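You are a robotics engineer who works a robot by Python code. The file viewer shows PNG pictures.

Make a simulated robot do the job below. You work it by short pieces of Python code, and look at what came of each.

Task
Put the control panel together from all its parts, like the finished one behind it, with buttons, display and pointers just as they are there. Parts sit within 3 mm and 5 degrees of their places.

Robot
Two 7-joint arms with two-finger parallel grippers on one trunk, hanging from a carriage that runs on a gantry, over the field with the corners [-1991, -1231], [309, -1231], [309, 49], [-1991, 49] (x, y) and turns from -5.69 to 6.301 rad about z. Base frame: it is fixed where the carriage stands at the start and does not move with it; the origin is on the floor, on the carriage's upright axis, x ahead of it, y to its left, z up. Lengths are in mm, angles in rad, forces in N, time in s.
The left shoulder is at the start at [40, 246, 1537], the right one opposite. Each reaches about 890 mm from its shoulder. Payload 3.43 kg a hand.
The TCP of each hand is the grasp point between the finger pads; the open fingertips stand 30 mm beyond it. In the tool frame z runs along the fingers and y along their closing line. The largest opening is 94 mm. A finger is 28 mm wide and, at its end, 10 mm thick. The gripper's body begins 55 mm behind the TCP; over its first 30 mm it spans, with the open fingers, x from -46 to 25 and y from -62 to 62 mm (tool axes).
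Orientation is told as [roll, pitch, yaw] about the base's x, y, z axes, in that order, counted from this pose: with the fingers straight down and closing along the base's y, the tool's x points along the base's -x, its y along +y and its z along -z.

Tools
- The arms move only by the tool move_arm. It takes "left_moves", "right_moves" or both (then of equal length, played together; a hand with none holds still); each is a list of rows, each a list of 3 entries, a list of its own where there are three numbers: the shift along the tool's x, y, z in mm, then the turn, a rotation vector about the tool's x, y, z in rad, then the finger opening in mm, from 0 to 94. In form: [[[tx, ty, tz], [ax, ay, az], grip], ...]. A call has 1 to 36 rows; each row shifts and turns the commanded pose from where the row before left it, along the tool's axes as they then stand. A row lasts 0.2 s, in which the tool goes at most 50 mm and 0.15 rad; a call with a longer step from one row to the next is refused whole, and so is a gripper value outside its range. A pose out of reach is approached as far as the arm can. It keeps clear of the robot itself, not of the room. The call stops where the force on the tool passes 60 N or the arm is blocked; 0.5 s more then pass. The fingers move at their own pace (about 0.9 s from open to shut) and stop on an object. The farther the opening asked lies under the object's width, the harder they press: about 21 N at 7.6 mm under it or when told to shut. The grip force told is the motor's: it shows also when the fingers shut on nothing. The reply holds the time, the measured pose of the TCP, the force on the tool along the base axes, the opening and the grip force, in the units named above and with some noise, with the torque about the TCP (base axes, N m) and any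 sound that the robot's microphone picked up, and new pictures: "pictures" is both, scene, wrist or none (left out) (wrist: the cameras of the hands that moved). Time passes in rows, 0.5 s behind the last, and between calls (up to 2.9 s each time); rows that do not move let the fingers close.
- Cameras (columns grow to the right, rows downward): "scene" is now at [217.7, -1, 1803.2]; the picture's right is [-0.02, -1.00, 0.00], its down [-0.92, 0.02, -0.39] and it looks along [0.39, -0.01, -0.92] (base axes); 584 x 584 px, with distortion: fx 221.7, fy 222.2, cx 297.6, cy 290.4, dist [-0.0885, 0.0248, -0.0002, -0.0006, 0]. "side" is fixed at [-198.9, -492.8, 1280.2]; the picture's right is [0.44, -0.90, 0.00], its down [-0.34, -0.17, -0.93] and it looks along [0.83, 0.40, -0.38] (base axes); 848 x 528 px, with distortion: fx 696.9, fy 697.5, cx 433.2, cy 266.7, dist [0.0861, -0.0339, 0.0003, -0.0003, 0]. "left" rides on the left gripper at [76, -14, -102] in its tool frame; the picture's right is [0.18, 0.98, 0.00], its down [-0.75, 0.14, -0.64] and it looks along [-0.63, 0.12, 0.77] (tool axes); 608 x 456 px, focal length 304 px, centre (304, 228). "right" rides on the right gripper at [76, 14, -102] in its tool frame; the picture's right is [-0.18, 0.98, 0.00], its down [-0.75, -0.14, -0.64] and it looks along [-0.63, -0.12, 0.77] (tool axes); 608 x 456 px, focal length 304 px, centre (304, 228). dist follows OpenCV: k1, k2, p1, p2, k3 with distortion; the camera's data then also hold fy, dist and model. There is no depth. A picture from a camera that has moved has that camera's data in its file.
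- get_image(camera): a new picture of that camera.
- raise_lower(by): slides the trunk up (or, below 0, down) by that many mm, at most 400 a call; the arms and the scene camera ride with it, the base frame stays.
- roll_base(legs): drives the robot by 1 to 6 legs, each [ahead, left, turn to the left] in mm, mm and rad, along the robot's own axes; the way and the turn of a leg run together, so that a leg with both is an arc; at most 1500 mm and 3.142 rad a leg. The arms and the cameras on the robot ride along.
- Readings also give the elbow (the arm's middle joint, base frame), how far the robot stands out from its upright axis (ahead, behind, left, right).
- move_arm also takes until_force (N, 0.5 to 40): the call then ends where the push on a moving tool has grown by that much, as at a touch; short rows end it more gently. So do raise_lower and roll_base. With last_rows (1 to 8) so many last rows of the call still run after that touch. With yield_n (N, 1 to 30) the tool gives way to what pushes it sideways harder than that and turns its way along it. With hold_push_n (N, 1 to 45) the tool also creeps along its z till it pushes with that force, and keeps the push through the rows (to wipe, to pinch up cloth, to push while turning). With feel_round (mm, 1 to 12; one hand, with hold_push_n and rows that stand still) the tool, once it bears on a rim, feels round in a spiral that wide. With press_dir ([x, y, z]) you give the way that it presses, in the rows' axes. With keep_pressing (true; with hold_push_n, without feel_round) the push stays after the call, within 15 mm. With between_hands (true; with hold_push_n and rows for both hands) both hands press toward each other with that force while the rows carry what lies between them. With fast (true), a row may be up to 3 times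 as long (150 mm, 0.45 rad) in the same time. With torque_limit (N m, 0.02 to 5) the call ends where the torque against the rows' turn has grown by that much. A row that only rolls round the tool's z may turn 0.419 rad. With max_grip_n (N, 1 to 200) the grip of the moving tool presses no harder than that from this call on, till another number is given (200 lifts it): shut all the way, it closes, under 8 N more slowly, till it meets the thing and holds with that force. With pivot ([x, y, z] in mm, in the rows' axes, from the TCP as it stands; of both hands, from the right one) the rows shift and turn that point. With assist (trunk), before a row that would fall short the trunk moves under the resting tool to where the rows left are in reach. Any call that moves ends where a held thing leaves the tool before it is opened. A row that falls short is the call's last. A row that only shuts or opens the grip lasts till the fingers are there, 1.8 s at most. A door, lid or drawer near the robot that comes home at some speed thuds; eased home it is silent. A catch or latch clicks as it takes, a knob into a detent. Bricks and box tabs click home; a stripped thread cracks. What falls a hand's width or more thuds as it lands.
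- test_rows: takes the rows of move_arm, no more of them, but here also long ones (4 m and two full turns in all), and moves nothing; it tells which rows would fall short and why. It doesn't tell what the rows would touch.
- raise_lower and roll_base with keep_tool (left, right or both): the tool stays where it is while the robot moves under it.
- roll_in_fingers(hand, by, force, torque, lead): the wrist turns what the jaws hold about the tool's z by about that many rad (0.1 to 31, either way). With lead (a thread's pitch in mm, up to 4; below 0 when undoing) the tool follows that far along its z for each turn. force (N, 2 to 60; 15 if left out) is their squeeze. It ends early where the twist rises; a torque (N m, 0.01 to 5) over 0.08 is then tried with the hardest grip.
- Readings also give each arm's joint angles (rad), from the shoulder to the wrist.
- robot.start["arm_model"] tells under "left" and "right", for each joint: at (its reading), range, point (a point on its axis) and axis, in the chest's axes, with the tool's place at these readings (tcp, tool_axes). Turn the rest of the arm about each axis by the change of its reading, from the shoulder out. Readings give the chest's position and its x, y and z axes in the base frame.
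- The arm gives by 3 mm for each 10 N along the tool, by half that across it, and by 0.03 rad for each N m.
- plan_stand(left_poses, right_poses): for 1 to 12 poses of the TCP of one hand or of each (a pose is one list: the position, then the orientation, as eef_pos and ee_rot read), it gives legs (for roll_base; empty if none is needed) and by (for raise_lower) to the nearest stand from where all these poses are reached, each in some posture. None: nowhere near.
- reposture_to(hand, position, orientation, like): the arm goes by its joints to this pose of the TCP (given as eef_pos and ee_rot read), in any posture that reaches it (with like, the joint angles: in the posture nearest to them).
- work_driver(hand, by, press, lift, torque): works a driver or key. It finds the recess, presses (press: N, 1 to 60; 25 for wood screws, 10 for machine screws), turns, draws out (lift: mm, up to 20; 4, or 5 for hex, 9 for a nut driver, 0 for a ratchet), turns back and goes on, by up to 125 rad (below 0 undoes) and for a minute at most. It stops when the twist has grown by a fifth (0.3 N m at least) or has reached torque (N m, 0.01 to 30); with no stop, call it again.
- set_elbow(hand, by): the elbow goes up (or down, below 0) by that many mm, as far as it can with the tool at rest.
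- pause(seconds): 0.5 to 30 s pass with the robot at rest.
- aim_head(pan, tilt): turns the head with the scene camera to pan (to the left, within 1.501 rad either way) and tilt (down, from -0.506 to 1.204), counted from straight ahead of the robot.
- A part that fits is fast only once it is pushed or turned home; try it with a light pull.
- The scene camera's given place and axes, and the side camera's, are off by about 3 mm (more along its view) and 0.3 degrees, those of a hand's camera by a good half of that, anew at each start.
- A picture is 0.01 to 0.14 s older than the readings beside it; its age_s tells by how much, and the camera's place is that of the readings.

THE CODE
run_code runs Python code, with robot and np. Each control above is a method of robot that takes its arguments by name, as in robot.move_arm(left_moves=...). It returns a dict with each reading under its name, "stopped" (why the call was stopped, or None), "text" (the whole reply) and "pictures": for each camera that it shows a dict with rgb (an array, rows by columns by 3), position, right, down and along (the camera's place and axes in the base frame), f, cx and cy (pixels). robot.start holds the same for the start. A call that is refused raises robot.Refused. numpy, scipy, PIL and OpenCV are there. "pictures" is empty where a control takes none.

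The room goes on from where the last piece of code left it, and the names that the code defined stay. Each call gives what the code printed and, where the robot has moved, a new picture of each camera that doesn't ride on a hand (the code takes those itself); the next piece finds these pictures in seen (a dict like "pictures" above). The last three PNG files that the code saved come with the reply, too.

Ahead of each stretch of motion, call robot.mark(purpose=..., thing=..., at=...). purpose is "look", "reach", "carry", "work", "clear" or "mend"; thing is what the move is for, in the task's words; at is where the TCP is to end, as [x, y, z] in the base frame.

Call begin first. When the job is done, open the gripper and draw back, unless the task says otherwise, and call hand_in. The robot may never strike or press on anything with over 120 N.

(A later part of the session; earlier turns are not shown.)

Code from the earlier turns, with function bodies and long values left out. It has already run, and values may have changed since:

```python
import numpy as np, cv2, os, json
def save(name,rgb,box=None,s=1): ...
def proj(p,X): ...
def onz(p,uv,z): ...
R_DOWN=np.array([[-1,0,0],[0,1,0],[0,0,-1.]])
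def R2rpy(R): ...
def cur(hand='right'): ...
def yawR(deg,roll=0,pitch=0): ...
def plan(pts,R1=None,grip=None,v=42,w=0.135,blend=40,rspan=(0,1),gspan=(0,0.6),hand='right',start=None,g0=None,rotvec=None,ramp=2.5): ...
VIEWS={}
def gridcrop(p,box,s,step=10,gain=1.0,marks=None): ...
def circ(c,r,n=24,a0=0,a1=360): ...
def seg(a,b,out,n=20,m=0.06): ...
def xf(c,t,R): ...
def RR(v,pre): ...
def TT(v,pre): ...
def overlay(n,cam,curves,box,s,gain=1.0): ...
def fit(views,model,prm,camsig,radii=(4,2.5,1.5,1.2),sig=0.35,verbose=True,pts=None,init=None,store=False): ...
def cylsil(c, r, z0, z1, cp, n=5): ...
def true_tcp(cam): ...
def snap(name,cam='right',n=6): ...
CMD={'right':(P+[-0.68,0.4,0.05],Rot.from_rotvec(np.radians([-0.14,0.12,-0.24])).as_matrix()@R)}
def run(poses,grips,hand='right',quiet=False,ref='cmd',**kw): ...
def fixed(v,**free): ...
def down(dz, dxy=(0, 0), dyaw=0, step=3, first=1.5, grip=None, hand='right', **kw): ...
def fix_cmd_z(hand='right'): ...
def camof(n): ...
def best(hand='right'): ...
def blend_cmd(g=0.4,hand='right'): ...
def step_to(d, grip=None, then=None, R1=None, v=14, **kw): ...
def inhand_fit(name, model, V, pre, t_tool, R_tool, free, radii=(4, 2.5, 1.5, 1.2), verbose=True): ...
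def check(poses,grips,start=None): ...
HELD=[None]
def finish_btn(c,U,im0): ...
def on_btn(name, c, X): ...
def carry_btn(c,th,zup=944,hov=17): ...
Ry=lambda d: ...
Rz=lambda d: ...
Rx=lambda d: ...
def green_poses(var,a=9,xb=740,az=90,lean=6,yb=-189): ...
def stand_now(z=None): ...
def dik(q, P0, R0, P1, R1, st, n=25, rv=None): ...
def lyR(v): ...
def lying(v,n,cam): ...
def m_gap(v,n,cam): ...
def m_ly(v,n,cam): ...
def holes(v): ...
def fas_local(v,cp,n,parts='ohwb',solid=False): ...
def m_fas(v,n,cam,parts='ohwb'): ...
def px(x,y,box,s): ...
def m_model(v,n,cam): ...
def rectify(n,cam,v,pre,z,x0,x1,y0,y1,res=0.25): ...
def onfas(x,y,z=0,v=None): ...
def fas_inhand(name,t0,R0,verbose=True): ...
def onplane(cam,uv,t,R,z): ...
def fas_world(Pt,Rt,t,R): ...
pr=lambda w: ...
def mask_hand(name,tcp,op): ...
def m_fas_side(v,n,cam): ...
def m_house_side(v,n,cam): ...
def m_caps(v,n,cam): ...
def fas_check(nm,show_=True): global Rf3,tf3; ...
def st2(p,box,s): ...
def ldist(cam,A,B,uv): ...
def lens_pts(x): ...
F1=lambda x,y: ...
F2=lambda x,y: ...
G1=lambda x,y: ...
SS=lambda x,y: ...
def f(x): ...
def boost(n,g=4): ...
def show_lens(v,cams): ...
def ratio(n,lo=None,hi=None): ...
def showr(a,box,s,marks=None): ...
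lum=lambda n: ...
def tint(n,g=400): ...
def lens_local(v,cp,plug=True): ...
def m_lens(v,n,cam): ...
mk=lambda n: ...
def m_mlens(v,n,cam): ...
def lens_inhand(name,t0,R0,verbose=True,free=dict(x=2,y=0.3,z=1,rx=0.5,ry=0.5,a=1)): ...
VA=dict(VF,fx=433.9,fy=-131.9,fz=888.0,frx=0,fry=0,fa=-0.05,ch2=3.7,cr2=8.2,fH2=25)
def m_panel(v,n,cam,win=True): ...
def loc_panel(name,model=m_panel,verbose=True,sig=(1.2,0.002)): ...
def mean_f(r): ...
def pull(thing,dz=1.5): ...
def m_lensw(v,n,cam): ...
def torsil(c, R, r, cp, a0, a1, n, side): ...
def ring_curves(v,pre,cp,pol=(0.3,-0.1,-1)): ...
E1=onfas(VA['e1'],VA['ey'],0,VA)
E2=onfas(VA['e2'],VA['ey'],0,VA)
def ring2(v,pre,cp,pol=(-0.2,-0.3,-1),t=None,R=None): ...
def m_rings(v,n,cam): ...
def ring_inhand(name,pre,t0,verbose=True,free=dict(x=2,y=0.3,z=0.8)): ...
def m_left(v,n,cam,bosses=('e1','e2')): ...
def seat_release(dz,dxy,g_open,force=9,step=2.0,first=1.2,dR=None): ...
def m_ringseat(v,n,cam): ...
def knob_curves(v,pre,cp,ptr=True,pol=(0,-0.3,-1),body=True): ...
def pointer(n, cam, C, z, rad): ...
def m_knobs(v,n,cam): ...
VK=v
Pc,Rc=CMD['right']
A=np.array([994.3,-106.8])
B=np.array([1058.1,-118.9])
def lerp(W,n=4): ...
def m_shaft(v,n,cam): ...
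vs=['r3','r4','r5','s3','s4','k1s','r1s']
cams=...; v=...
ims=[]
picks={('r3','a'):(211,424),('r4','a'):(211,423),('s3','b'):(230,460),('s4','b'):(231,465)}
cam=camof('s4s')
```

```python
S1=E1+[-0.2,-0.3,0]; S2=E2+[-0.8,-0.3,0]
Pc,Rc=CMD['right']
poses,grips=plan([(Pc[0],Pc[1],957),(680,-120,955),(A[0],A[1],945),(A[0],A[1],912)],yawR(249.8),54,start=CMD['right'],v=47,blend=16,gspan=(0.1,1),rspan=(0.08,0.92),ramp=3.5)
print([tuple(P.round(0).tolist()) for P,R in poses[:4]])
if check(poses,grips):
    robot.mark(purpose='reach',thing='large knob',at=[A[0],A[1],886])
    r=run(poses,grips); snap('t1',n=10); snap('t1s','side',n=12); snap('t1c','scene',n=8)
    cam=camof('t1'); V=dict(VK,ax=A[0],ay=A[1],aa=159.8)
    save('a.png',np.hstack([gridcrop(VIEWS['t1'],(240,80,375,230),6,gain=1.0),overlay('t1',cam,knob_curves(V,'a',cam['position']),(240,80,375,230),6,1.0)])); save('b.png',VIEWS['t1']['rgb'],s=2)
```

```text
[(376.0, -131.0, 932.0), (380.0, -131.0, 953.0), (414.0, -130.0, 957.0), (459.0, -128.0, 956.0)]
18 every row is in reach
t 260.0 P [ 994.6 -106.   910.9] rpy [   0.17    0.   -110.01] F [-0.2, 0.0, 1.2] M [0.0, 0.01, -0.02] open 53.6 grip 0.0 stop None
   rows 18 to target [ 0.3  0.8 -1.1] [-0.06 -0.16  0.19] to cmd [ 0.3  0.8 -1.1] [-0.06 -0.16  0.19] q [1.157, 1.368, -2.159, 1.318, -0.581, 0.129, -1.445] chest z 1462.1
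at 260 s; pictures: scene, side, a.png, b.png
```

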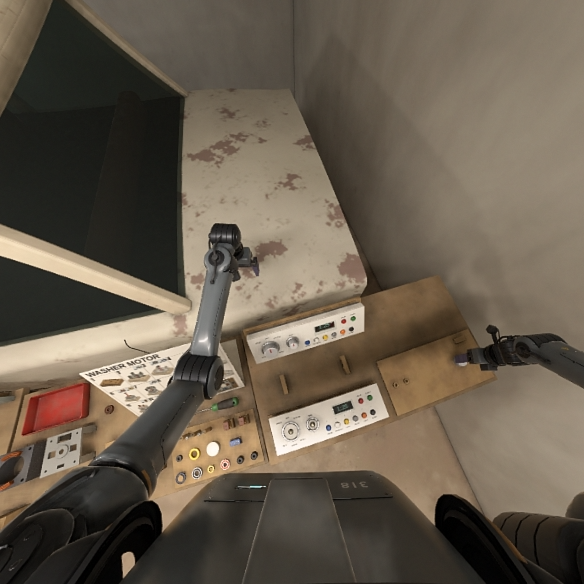

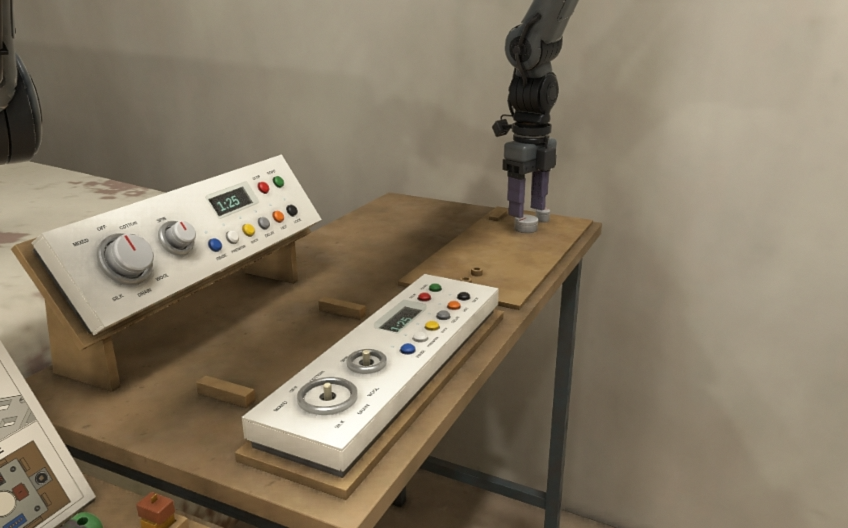

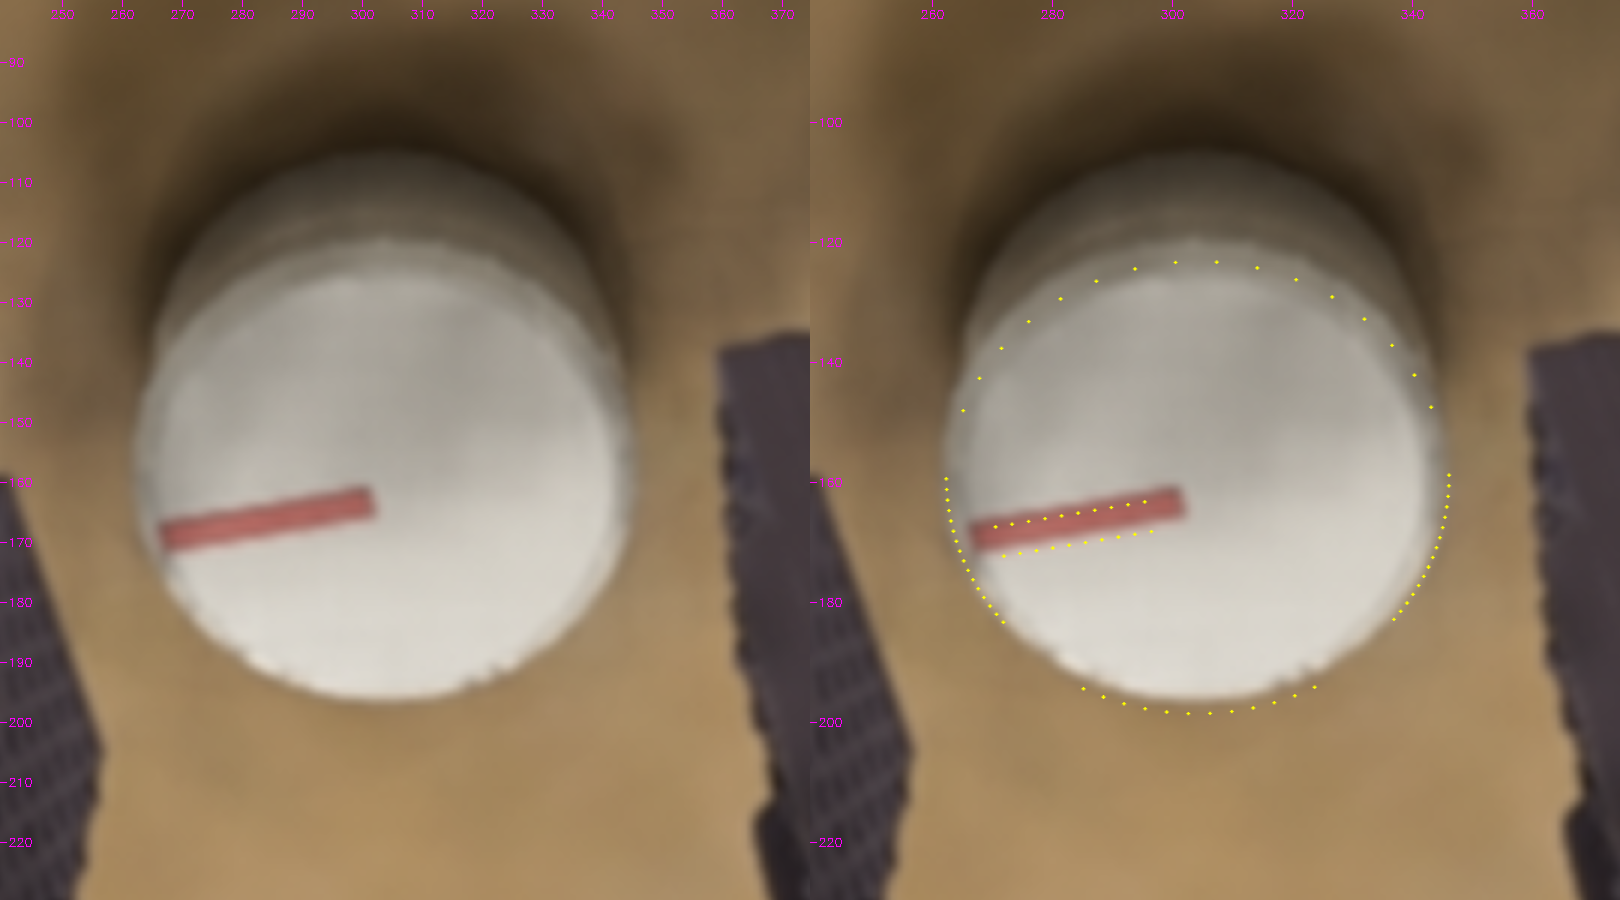

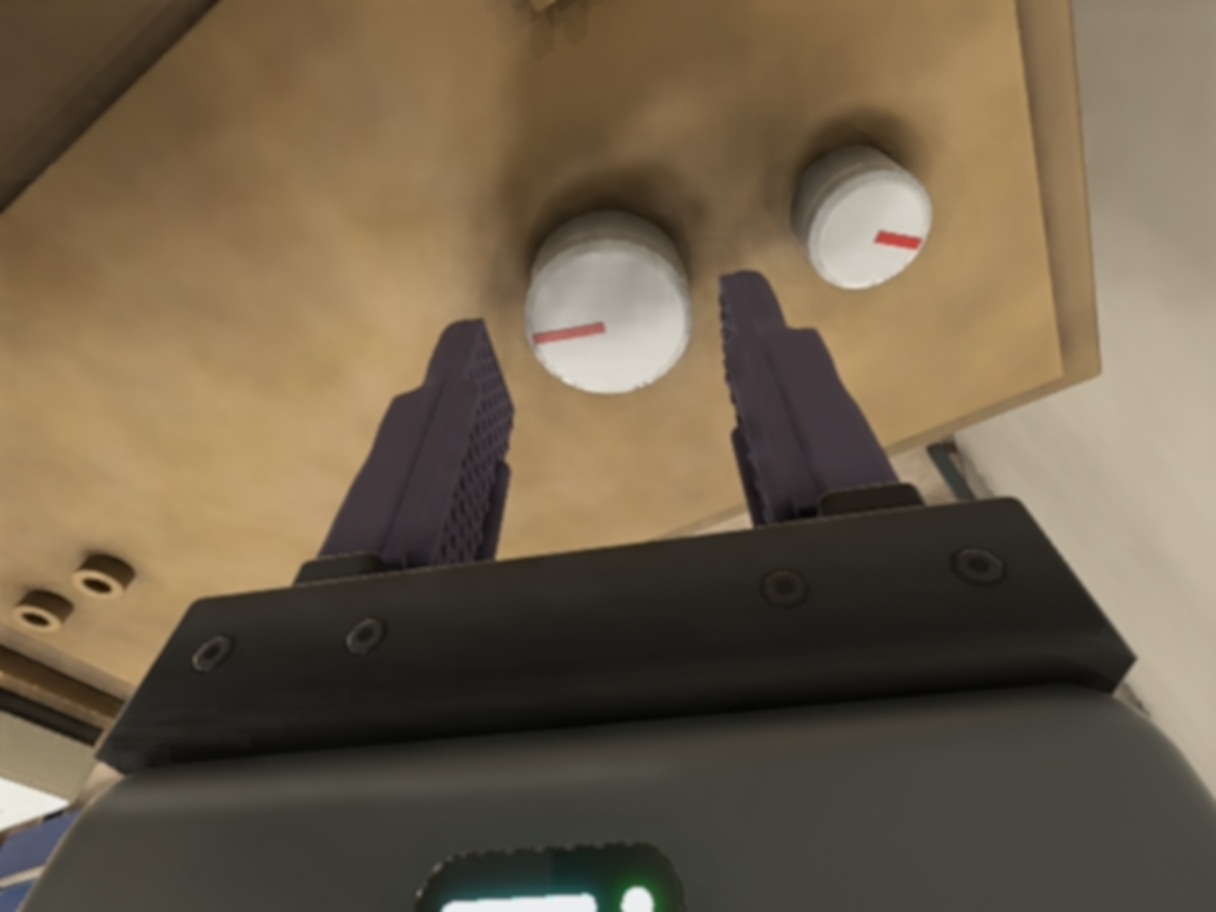

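```python
def knob_curves(v,pre,cp,ptr=True,pol=(0,-0.3,-1),bottom=True):
    t,R=TT(v,pre),RR(v,pre); c=R.T@(cp-t); a=np.degrees(np.arctan2(c[1],c[0])); o=[]
    o.append((circ((0,0,v['kh']),v[pre+'rt'],16,a-55,a+55),-1))
    o.append((circ((0,0,v['ks']),v[pre+'rb'],16,a-55,a+55),-1))
    o.append((circ((0,0,v['ks']),v[pre+'rb'],10,a+85,a+125),pol)); o.append((circ((0,0,v['ks']),v[pre+'rb'],10,a-125,a-85),pol))
    o.append((circ((0,0,v['kh']),v[pre+'rt'],12,a+155,a+205),pol))
    if bottom: o.append((circ((0,0,0.2),v[pre+'rb'],16,a-55,a+55),-1))
    if ptr:
        L=v[pre+'rt']
        for sg in(-1,1): o.append((seg((3,sg*v['pw'],v['kh']+0.3),(L-1.5,sg*v['pw'],v['kh']+0.3),(0,sg,0),10),(0,1,1)))
    return [(xf(k,t,R),p_) for k,p_ in o]
KV={'a':['t1','k1','k3','s1','s2'],'b':['t1','k1','k2','k3','f1']}; vs=sorted(set(KV['a']+KV['b']))
V0=dict(VK,aa=159.8,ba=-40.6,art=20,arb=22,brt=12,brb=14,kh=22,ks=19.5)
v,cams,ds=fit(vs,m_knobs,fixed(V0,ax=2,ay=2,bx=2,by=2,aa=1,ba=1,art=1,arb=1,brt=1,brb=1,kh=1.5,ks=1.5,pw=0.5),{n:(0.8,0.002) for n in vs},radii=(2.5,1.5,1.2,1.2)); VK=v
Pt,Rt=true_tcp(cams['t1']); print(TT(v,'a')-Pt,best()[0],Pt)
print(pointer('t1',cams['t1'],TT(v,'a'),847.55+v['kh'],24),pointer('t1',cams['t1'],TT(v,'b'),847.55+v['kh'],16))
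save('a.png',overlay('t1',cams['t1'],m_knobs(v,'t1',cams['t1']),(240,50,480,215),6,1.0))
```

```text
ax=994.34(0.35)  ay=-106.44(0.34)  art=19.95(0.07)  arb=21.64(0.07)  aa=158.99(0.25)  bx=1058.64(0.32)  by=-117.74(0.34)  brt=12.13(0.04)  brb=13.80(0.04)  ba=-38.03(0.35)  kh=23.02(0.13)  ks=20.97(0.13)  pw=1.40(0.02)
   f1 59 med|r| 0.08 [ 0.53 -0.36  0.48 -0.56 -0.73  0.25]
   k1 139 med|r| 0.21 [ 0.46 -0.19  0.72 -0.25  0.96 -0.03]
   k2 99 med|r| 0.21 [-0.63  1.39  0.03  0.73  0.8  -0.93]
   k3 162 med|r| 0.19 [-0.12  1.11  0.05  1.13  1.48  0.63]
   s1 44 med|r| 0.14 [-0.06 -0.87  0.12 -0.59  0.   -0.17]
   s2 47 med|r| 0.14 [ 0.32  0.06  0.03  0.09 -0.24 -0.33]
   t1 194 med|r| 0.24 [-0.63 -1.45 -1.02  0.14  0.22 -1.15]
[  0.47   0.95 -62.33] [ 993.84 -105.89  910.83] [ 993.87 -107.39  909.88]
(np.float64(160.04359297479127), array([ 993.09, -105.87]), array([976.23, -99.74])) (np.float64(-40.530005515471174), array([1059.72, -118.45]), array([1067.47, -125.11]))
at 260 s; pictures: a.png
```

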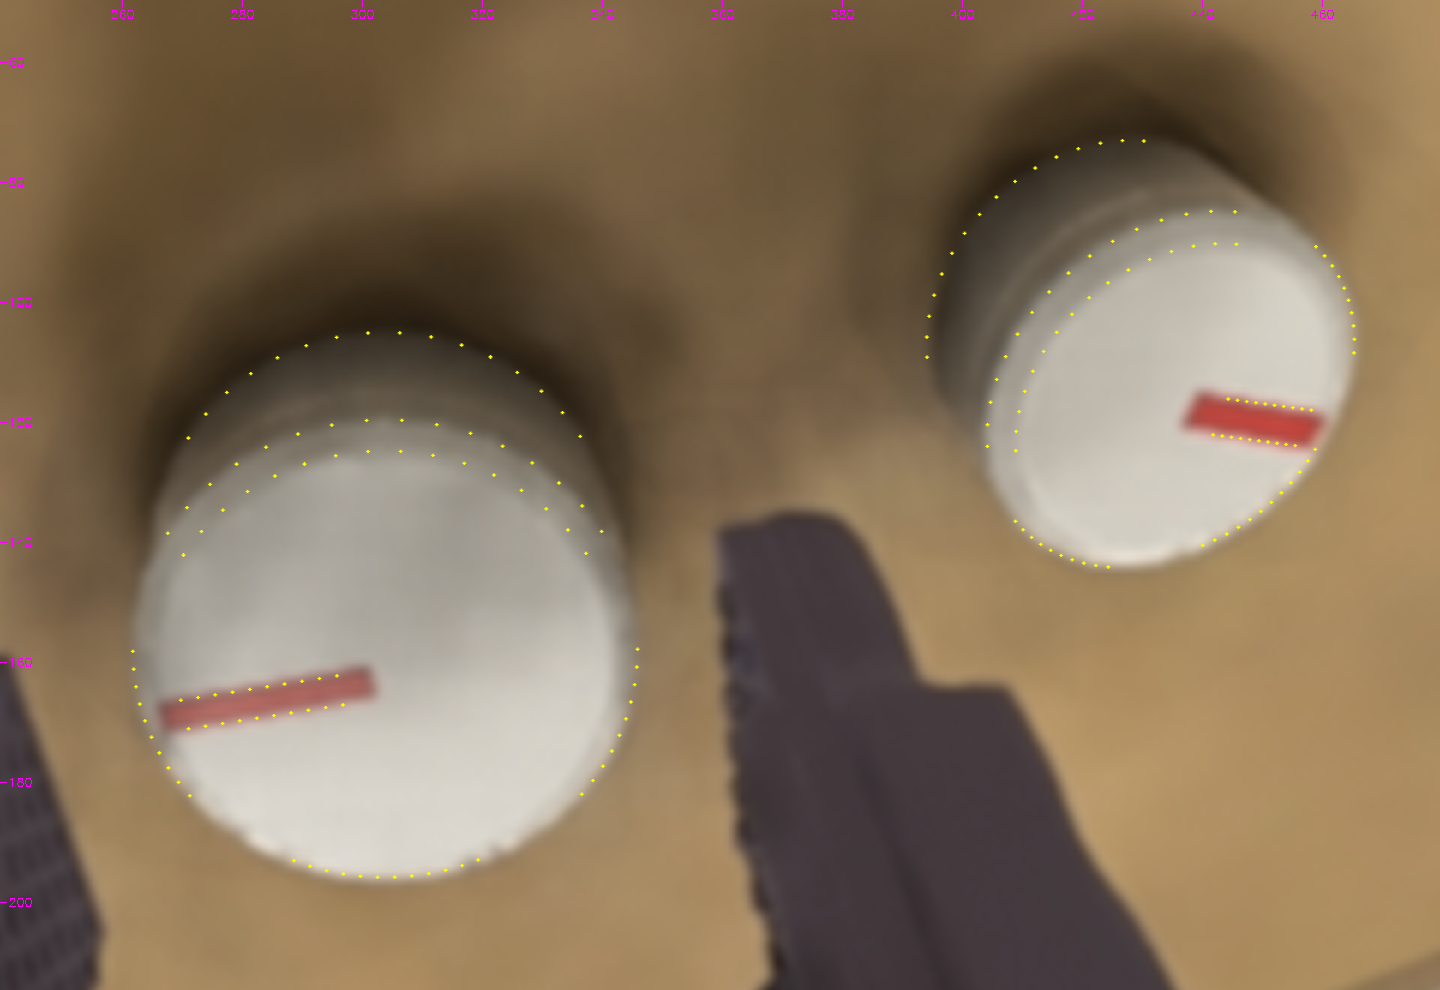

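```python
d=np.r_[(TT(VK,'a')-Pt)[:2],886.2-0.5*(Pt[2]+best()[0][2])]; Pc,Rc=CMD['right']; R1=yawR(250.0)@Rt.T@Rc; print(d)
r=step_to(d,R1=R1,v=9,then=0); HELD[0]='knob a'
snap('t2',n=10)
def knob_inhand(name,pre,t0,a0,verbose=True,bottom=True,free=dict(x=2,y=0.3,z=0.8,a=3,ry=0.4)):
    V=dict(VK); V.update(urt=V[pre+'rt'],urb=V[pre+'rb'])
    mod=lambda v,n,cam: knob_curves(v,'u',cam['position'],bottom=bottom)
    t,R_,v,cam=inhand_fit(name,mod,V,'u',t0,R_DOWN.T@Rz(a0),free,radii=(3,2,1.5,1.2),verbose=verbose)
    ang=pointer(name+'_t',cam,TT(v,'u'),v['uz']+v['kh'],V[pre+'rt']+2)[0]
    return t,R_,ang,overlay(name+'_t',cam,mod(v,name,cam),(240,110,375,245),6,1.0)
th,Rk,ang,im=knob_inhand('t2','a',[0,0,best()[0][2]-847.55],-90); print(th,ang,best()[0])
save('a.png',np.hstack([gridcrop(VIEWS['t2'],(240,110,375,245),6),im]))
```

```text
[  0.47   0.95 -24.16]
t 262.1 P [ 993.7 -104.8  887.3] rpy [  -0.29    0.   -110.12] F [1.1, 0.8, -0.4] M [0.0, 0.0, 0.03] open 43.2 grip 21.1 stop None
   rows 5 to target [-1.07  1.05 -0.54] [0.05 0.12 0.  ] to cmd [-1.07  1.05 -0.54] [0.05 0.12 0.  ] q [1.082, 1.3, -2.162, 1.236, -0.51, 0.173, -1.412] chest z 1462.0
ux=0.42(0.14)  uy=0.05(0.12)  uz=-39.04(0.26)  ury=0.29(0.30)  ua=-91.74(0.63)
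   t2_t 76 med|r| 0.21 
[-0.42  0.05 39.04] -90.12943551178356 [ 994.1  -104.96  887.24]
at 262 s; pictures: scene, side, a.png
```

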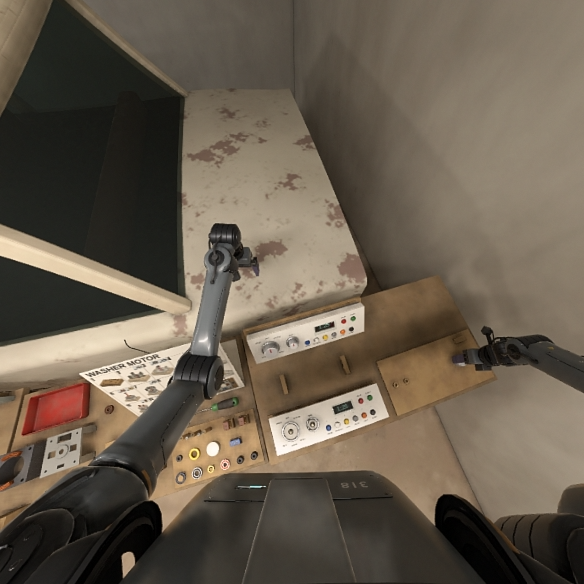

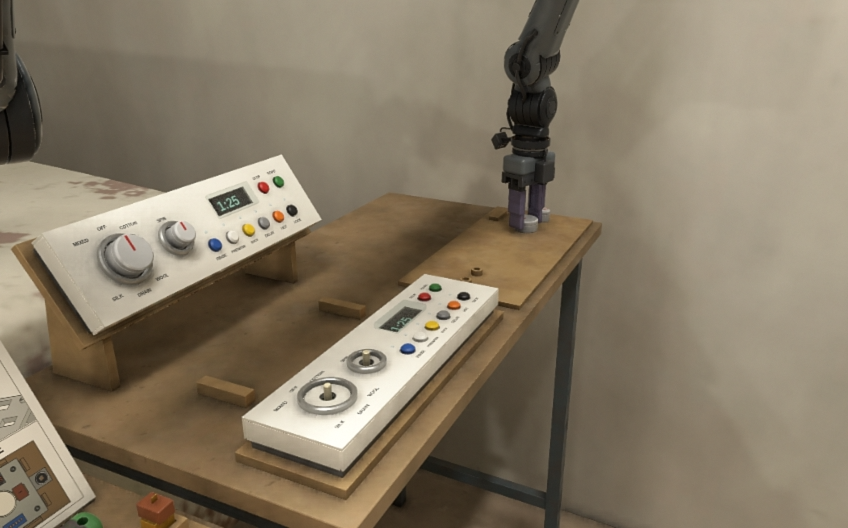

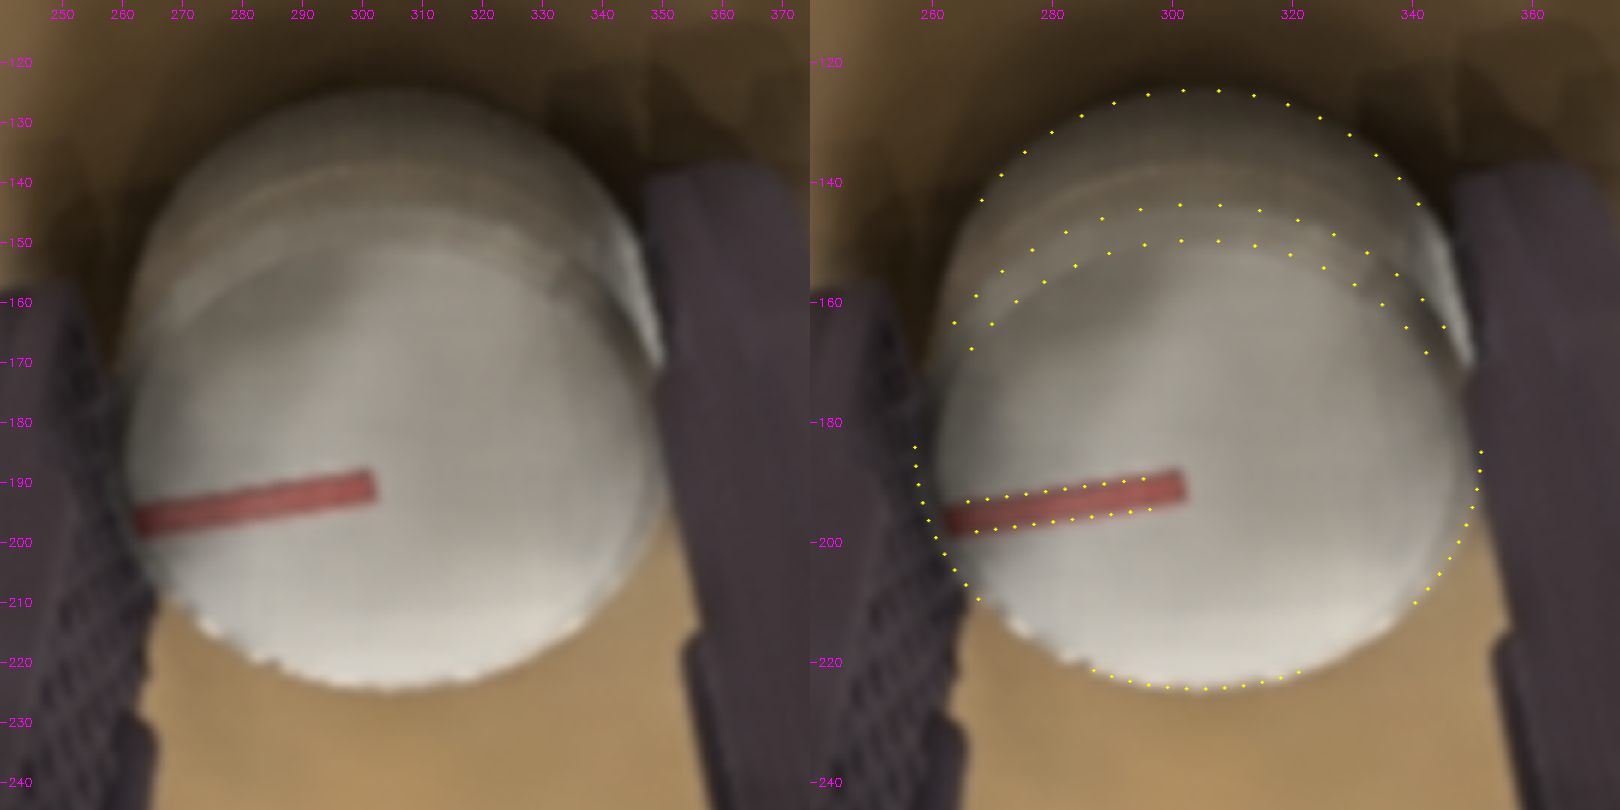

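```python
Rtool=yawR(180.05); T=S1+[0,0,22]-Rtool@th; blend_cmd(0.4); Pc,Rc=CMD['right']
poses,grips=plan([(Pc[0],Pc[1],945),(660,-120,964),(T[0],T[1],966),T],Rtool,0,start=CMD['right'],v=47,blend=14,rspan=(0.08,0.85),ramp=4.5)
print([tuple((P+R@th).round(0).tolist()) for P,R in poses[:3]+poses[-6:]])
if check(poses,grips):
    robot.mark(purpose='carry',thing='large knob',at=(T-[0,0,18.6]).round(1).tolist())
    r=run(poses,grips); snap('t3',n=10); snap('t3s','side',n=12); print(r['right_elbow'])
    Pt,Rt=loc_panel('t3',lambda v,n,cam:m_left(v,n,cam,('e2',))); e=Pt+Rt@th-S1; print(e,np.degrees(R2rpy(Rt)),best()[0]+Rt@th-S1)
    cam=camof('t3'); X=Pt+Rt@th; V=dict(VK,ux=X[0],uy=X[1],uz=X[2],ua=90,urt=VK['art'],urb=VK['arb'])
    save('a.png',overlay('t3',cam,m_left(VA,'t3',cam,('e2',))+knob_curves(V,'u',cam['position']),(100,0,440,280),4,0.8))
    cam=camof('t3s'); save('b.png',overlay('t3s',cam,[(circ(X,21.7,40),0),(circ(X+[0,0,23],20,40),0)],(275,330,385,425),10,0.9))
```

```text
[(994.0, -106.0, 856.0), (994.0, -106.0, 873.0), (993.0, -106.0, 899.0), (420.0, -128.0, 926.0), (375.0, -129.0, 927.0), (338.0, -131.0, 927.0), (311.0, -131.0, 927.0), (299.0, -132.0, 917.0), (298.0, -132.0, 910.0)]
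21 every row is in reach
t 266.8 P [ 298.7 -131.9  947.8] rpy [   0.23   -0.17 -179.68] F [0.3, -0.4, -0.5] M [-0.01, 0.01, 0.0] open 43.2 grip 21.6 stop None
   rows 21 to target [-0.07 -0.07 -1.24] [-0.23  0.17  0.27] to cmd [-0.07 -0.07 -1.24] [-0.23  0.17  0.27] q [0.995, -0.251, -2.231, 1.932, -1.311, -0.688, 2.004] chest z 1463.8
[517.4, 49.8, 1270.7]

   t3 48 med|r| 0.08 [ 0.57 -0.79 -0.32 -0.5  -1.07  0.38]
[ 0.54 -1.12 20.35] [   0.26   -0.11 -179.66] [ 1.4   0.26 20.58]
at 267 s; pictures: scene, side, a.png, b.png
```

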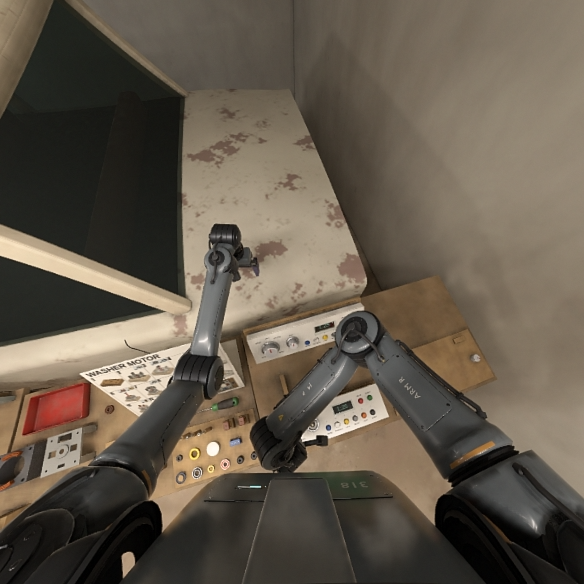

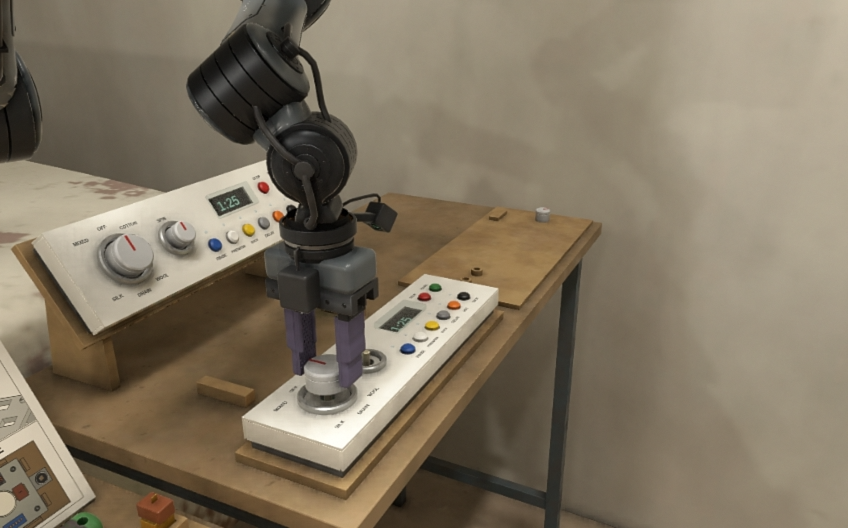

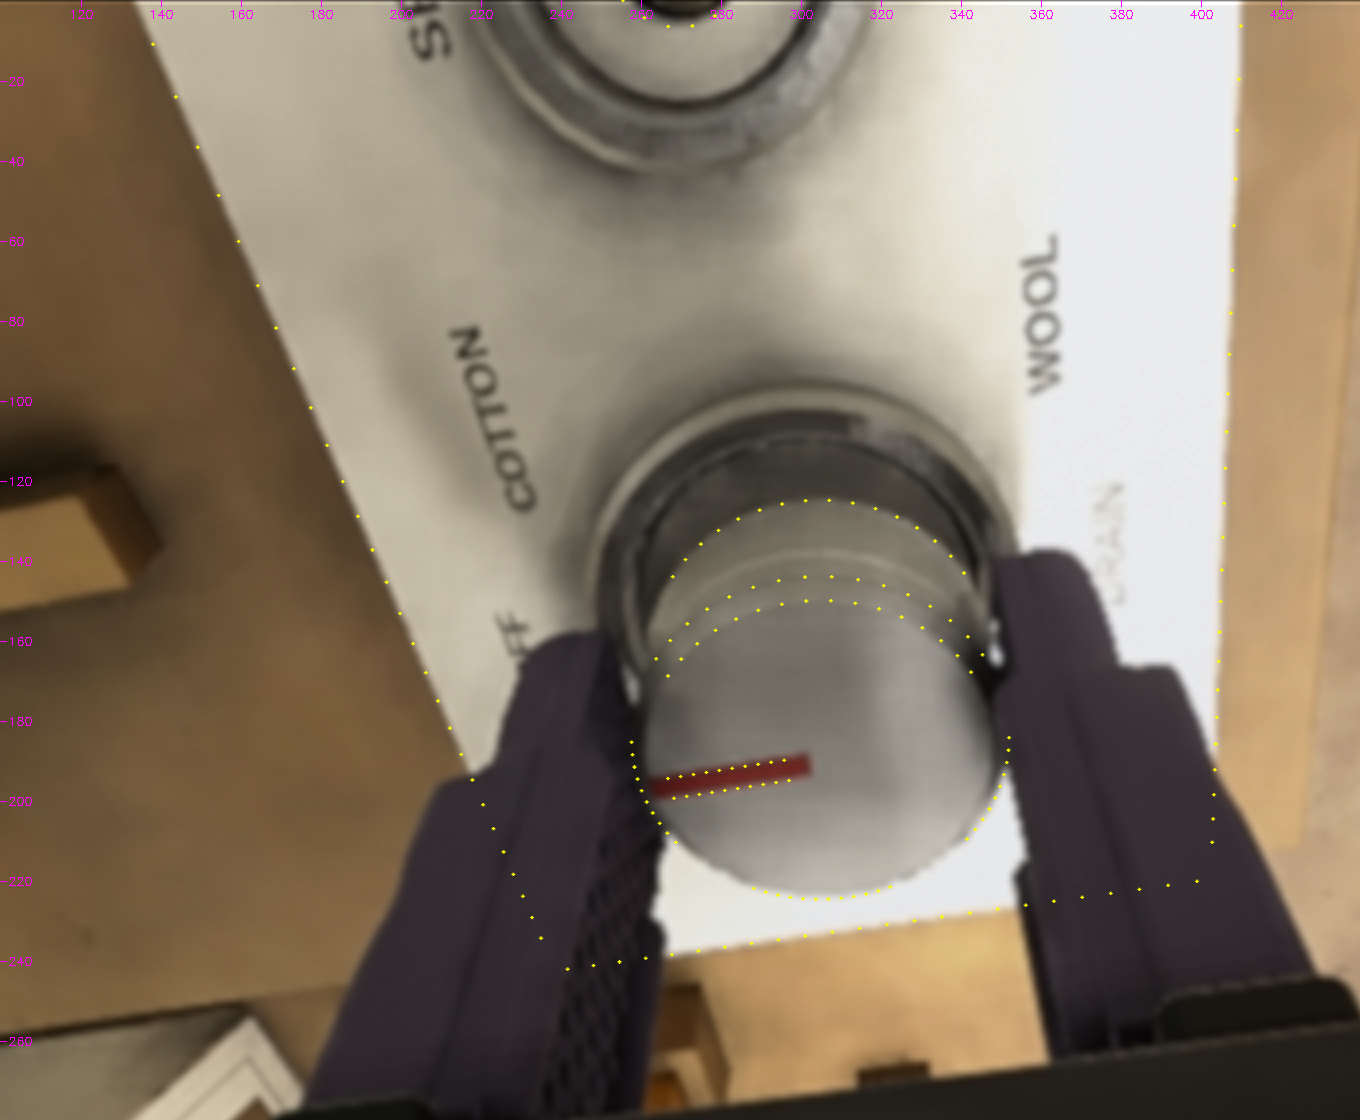

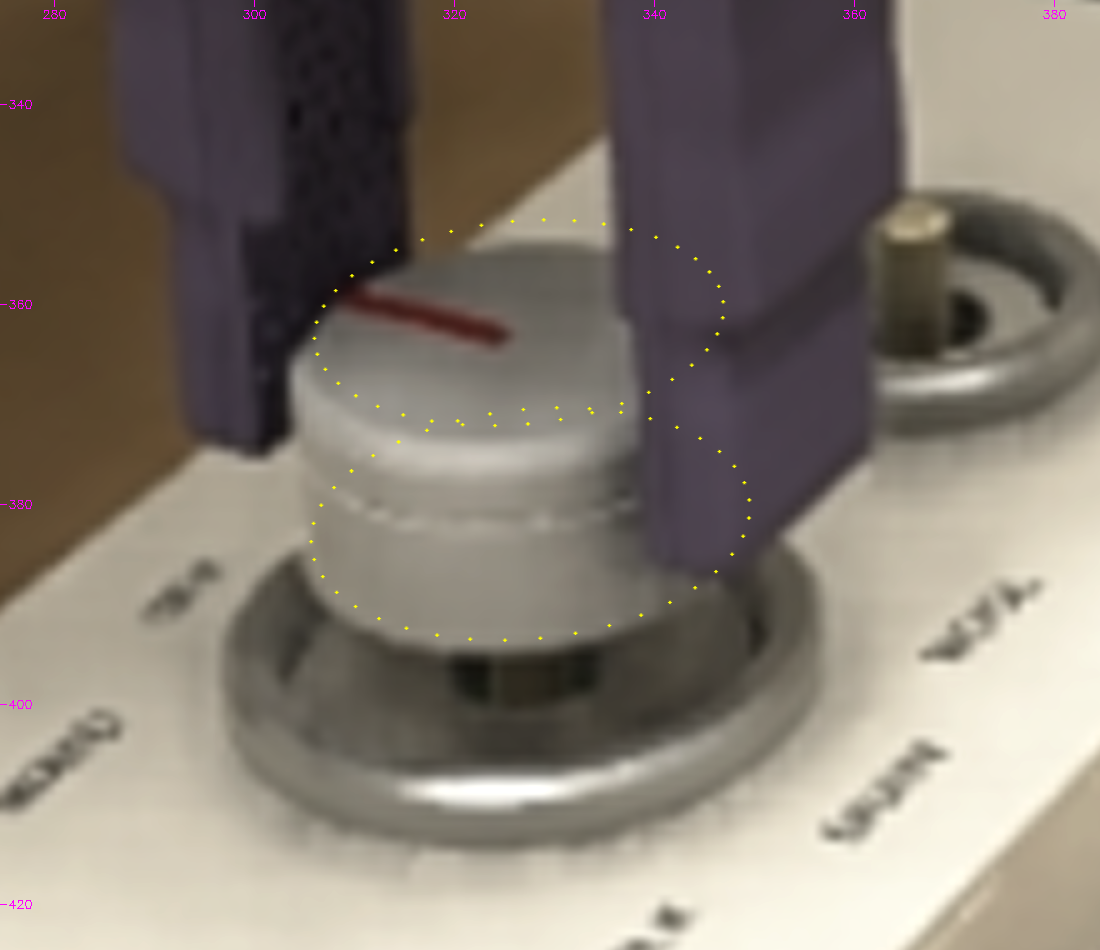

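```python
def m_kr(v,n,cam,rk='a'):
    cp=cam['position']; o=[]
    t=TT(v,'u'); R=RR(v,'u'); c=R.T@(cp-t); a=np.degrees(np.arctan2(c[1],c[0]))
    if n.endswith('s'):
        k=[(circ((0,0,v['kh']),v['urt'],14,a+165,a+215),None),(circ((0,0,0.2),v['urb'],16,a-60,a+25),-1),(tuple(x[:6] for x in cylsil((0,0),v['urb'],2,v['ks']-1,c,6)),None),(tuple(x[6:] for x in cylsil((0,0),v['urb'],2,v['ks']-1,c,6)),None)]
        k=k[:2]+[min(k[2:],key=lambda q:proj(cam,xf(q[0],t,R)[0])[:,0].mean())]
        for sg in(-1,1): k.append((seg((3,sg*1.4,v['kh']+0.3),(v['urt']-4,sg*1.4,v['kh']+0.3),(0,sg,0),6),(0,1,1)))
        o+=[(xf(q,t,R),p_) for q,p_ in k]
        t=TT(v,rk); c=cp-t; a=np.degrees(np.arctan2(c[1],c[0]))
        o+=[(circ(t+[0,0,0.3],v[rk+'rb'],24,a-80,a+80),1),(cylsil(t,v[rk+'rb'],t[2]+1,t[2]+6,cp,4),1)]
        o+=[(xf(q,TT(v,'f'),RR(v,'f')),p_) for q,p_ in [(seg((-197.3,57.9,0),(-150,57.9,0),(0,1,0),16),-1),(seg((-197.3,-57.2,0),(-100,-57.2,0),(0,-1,0),20),-1)]]
    else:
        o+=knob_curves(v,'u',cp)+m_panel(v,n,cam,win=False)
        t=TT(v,rk); c=cp-t; a=np.degrees(np.arctan2(c[1],c[0]))
        o+=[(circ(t+[0,0,0.3],v[rk+'rb'],24,a-70,a+70),1)]
    return o
mask_hand('t3s',cur(),43.2); VIEWS['t3s']['mask'][350:400,300:336]=False
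Vj=dict(VA); Vj.update(kh=VK['kh'],ks=VK['ks'],pw=1.4,urt=VK['art'],urb=VK['arb'],ux=X[0]-0.5,uy=X[1]+0.5,uz=X[2]-1,ua=90,ax=E1[0],ay=E1[1],az=888,arb=29.8)
v,cams,ds=fit(['t3','t3s'],m_kr,fixed(Vj,ux=2,uy=2,uz=2,ua=2,urb=0.3,urt=0.3,ax=0.3,ay=0.3,arb=0.3),{'t3':(1,0.002),'t3s':(0.8,0.0005)},radii=(3,2,1.5,1.2))
print(TT(v,'u')-S1); Pt2,Rt2=true_tcp(cams['t3']); print('in hand',Rt2.T@(TT(v,'u')-Pt2))
save('a.png',np.hstack([overlay('t3',cams['t3'],m_kr(v,'t3',cams['t3']),(230,80,375,245),6,0.8),overlay('t3s',cams['t3s'],m_kr(v,'t3s',cams['t3s']),(285,330,375,429),10,0.9)]))
```

```text
urt=19.88(0.14)  urb=21.33(0.10)  ux=298.13(0.22)  uy=-132.37(0.16)  uz=905.99(0.21)  ua=92.08(0.69)  ax=298.90(0.20)  ay=-131.23(0.14)  arb=29.84(0.14)
   t3 122 med|r| 0.18 [ 0.53 -0.77 -0.37 -0.58 -0.92  0.35]
   t3s 114 med|r| 0.17 [-0.41  0.07  0.59  0.2  -0.04  0.03]
[-0.22 -0.49 17.99]
in hand [-1.1  -0.58 41.37]
at 267 s; pictures: a.png
```

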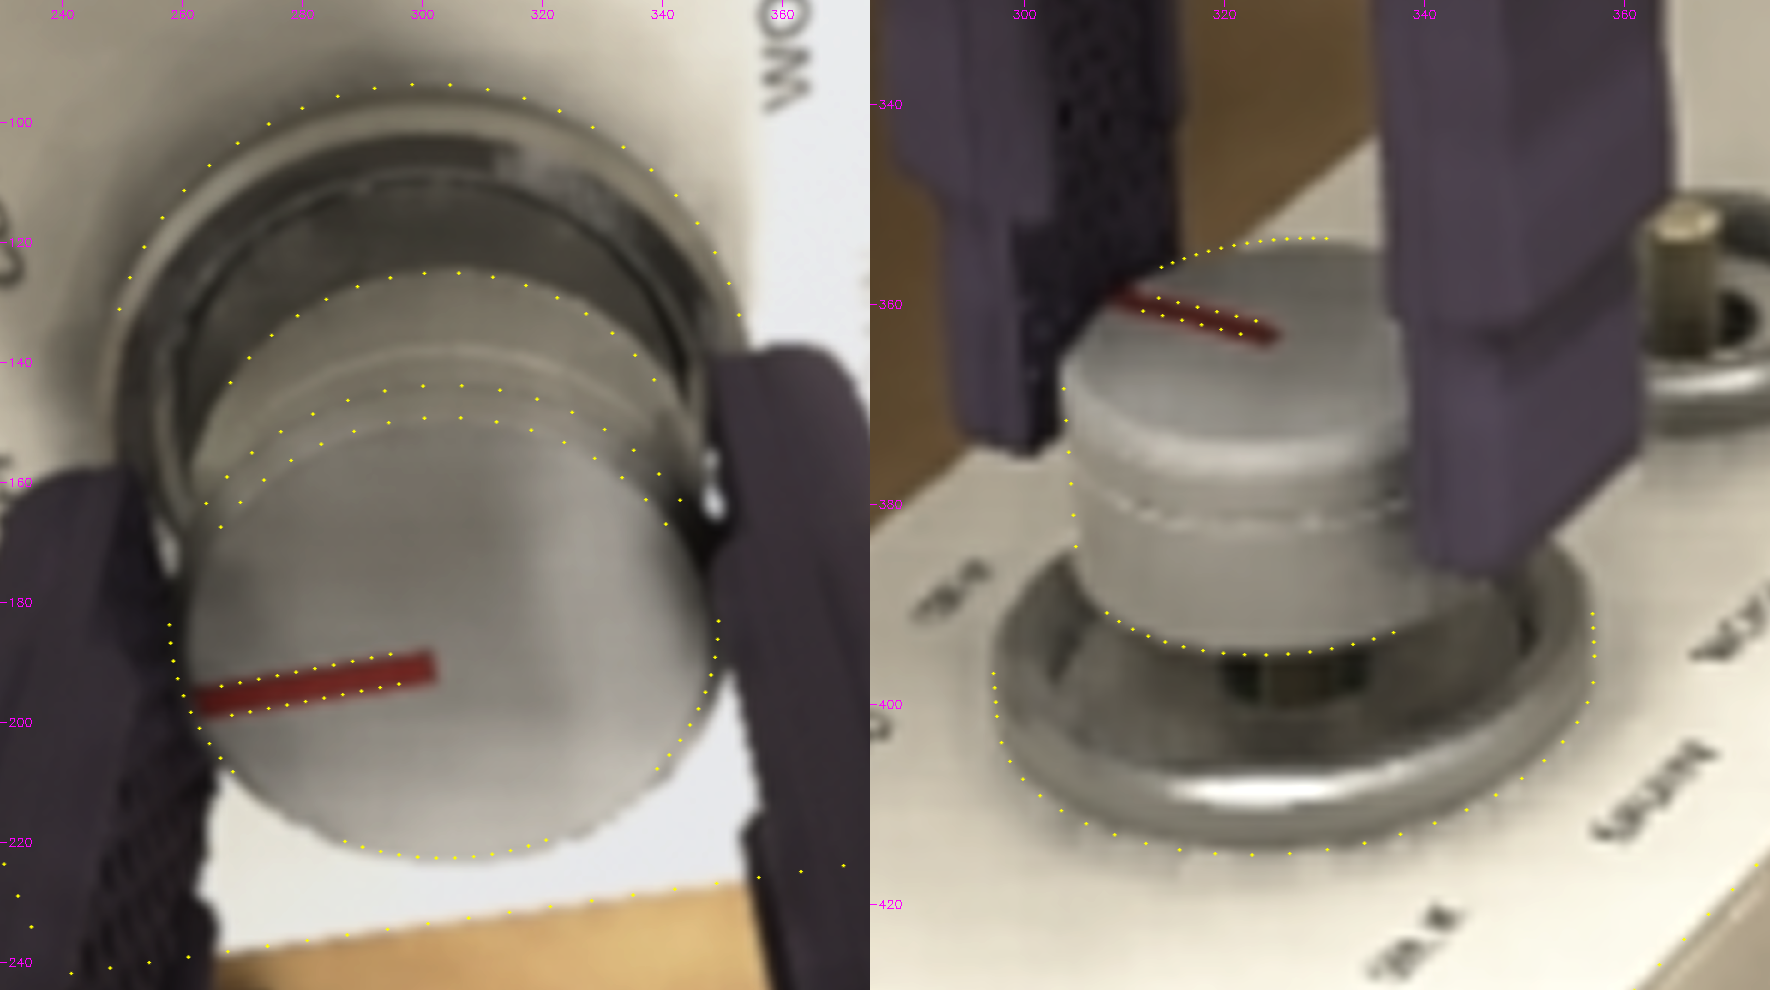

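```python
r=down(9.5,(0.0,0.6),dyaw=-0.25,step=2.0,first=0.8,until_force=6)
if r['stopped']: fix_cmd_z()
else:
    r=seat_release(10.5,(0,0),51,force=10,first=2.0); fix_cmd_z(); HELD[0]=None
snap('t4',n=10); snap('t4s','side',n=12)
Pt,Rt=loc_panel('t4',lambda v,n,cam:m_left(v,n,cam,())); print(Pt+Rt@th-S1)
save('a.png',np.hstack([gridcrop(VIEWS['t4'],(230,80,375,245),6,gain=0.8),gridcrop(VIEWS['t4s'],(285,330,375,429),10,gain=0.9)]))
```

```text
t 268.4 P [ 298.5 -131.6  942.4] rpy [ -0.29   0.   179.79] F [0.5, 1.0, 0.6] M [0.04, -0.02, 0.01] open 43.2 grip 21.2 stop stopped in row 6 (right hand): the force on the tool changed by as much as was asked; the commanded pose now lies on the row's line, as far along as the tool got
   >> stopped in row 6 (right hand): the force on the tool changed by as much as was asked; the commanded pose now lies on the row's line, as far along as the tool got
   rows 6 to target [-0.27 -0.37  2.86] [ 0.29 -0.   -0.01] to cmd [-0.27 -0.37  2.86] [ 0.29 -0.   -0.01] q [0.988, -0.257, -2.239, 1.918, -1.307, -0.698, 2.007] chest z 1463.7

   t4 46 med|r| 0.07 [ 0.34 -0.64  1.09 -0.36 -0.11  0.34]
[ 0.08 -0.28 16.43]
at 268 s; pictures: scene, side, a.png
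```

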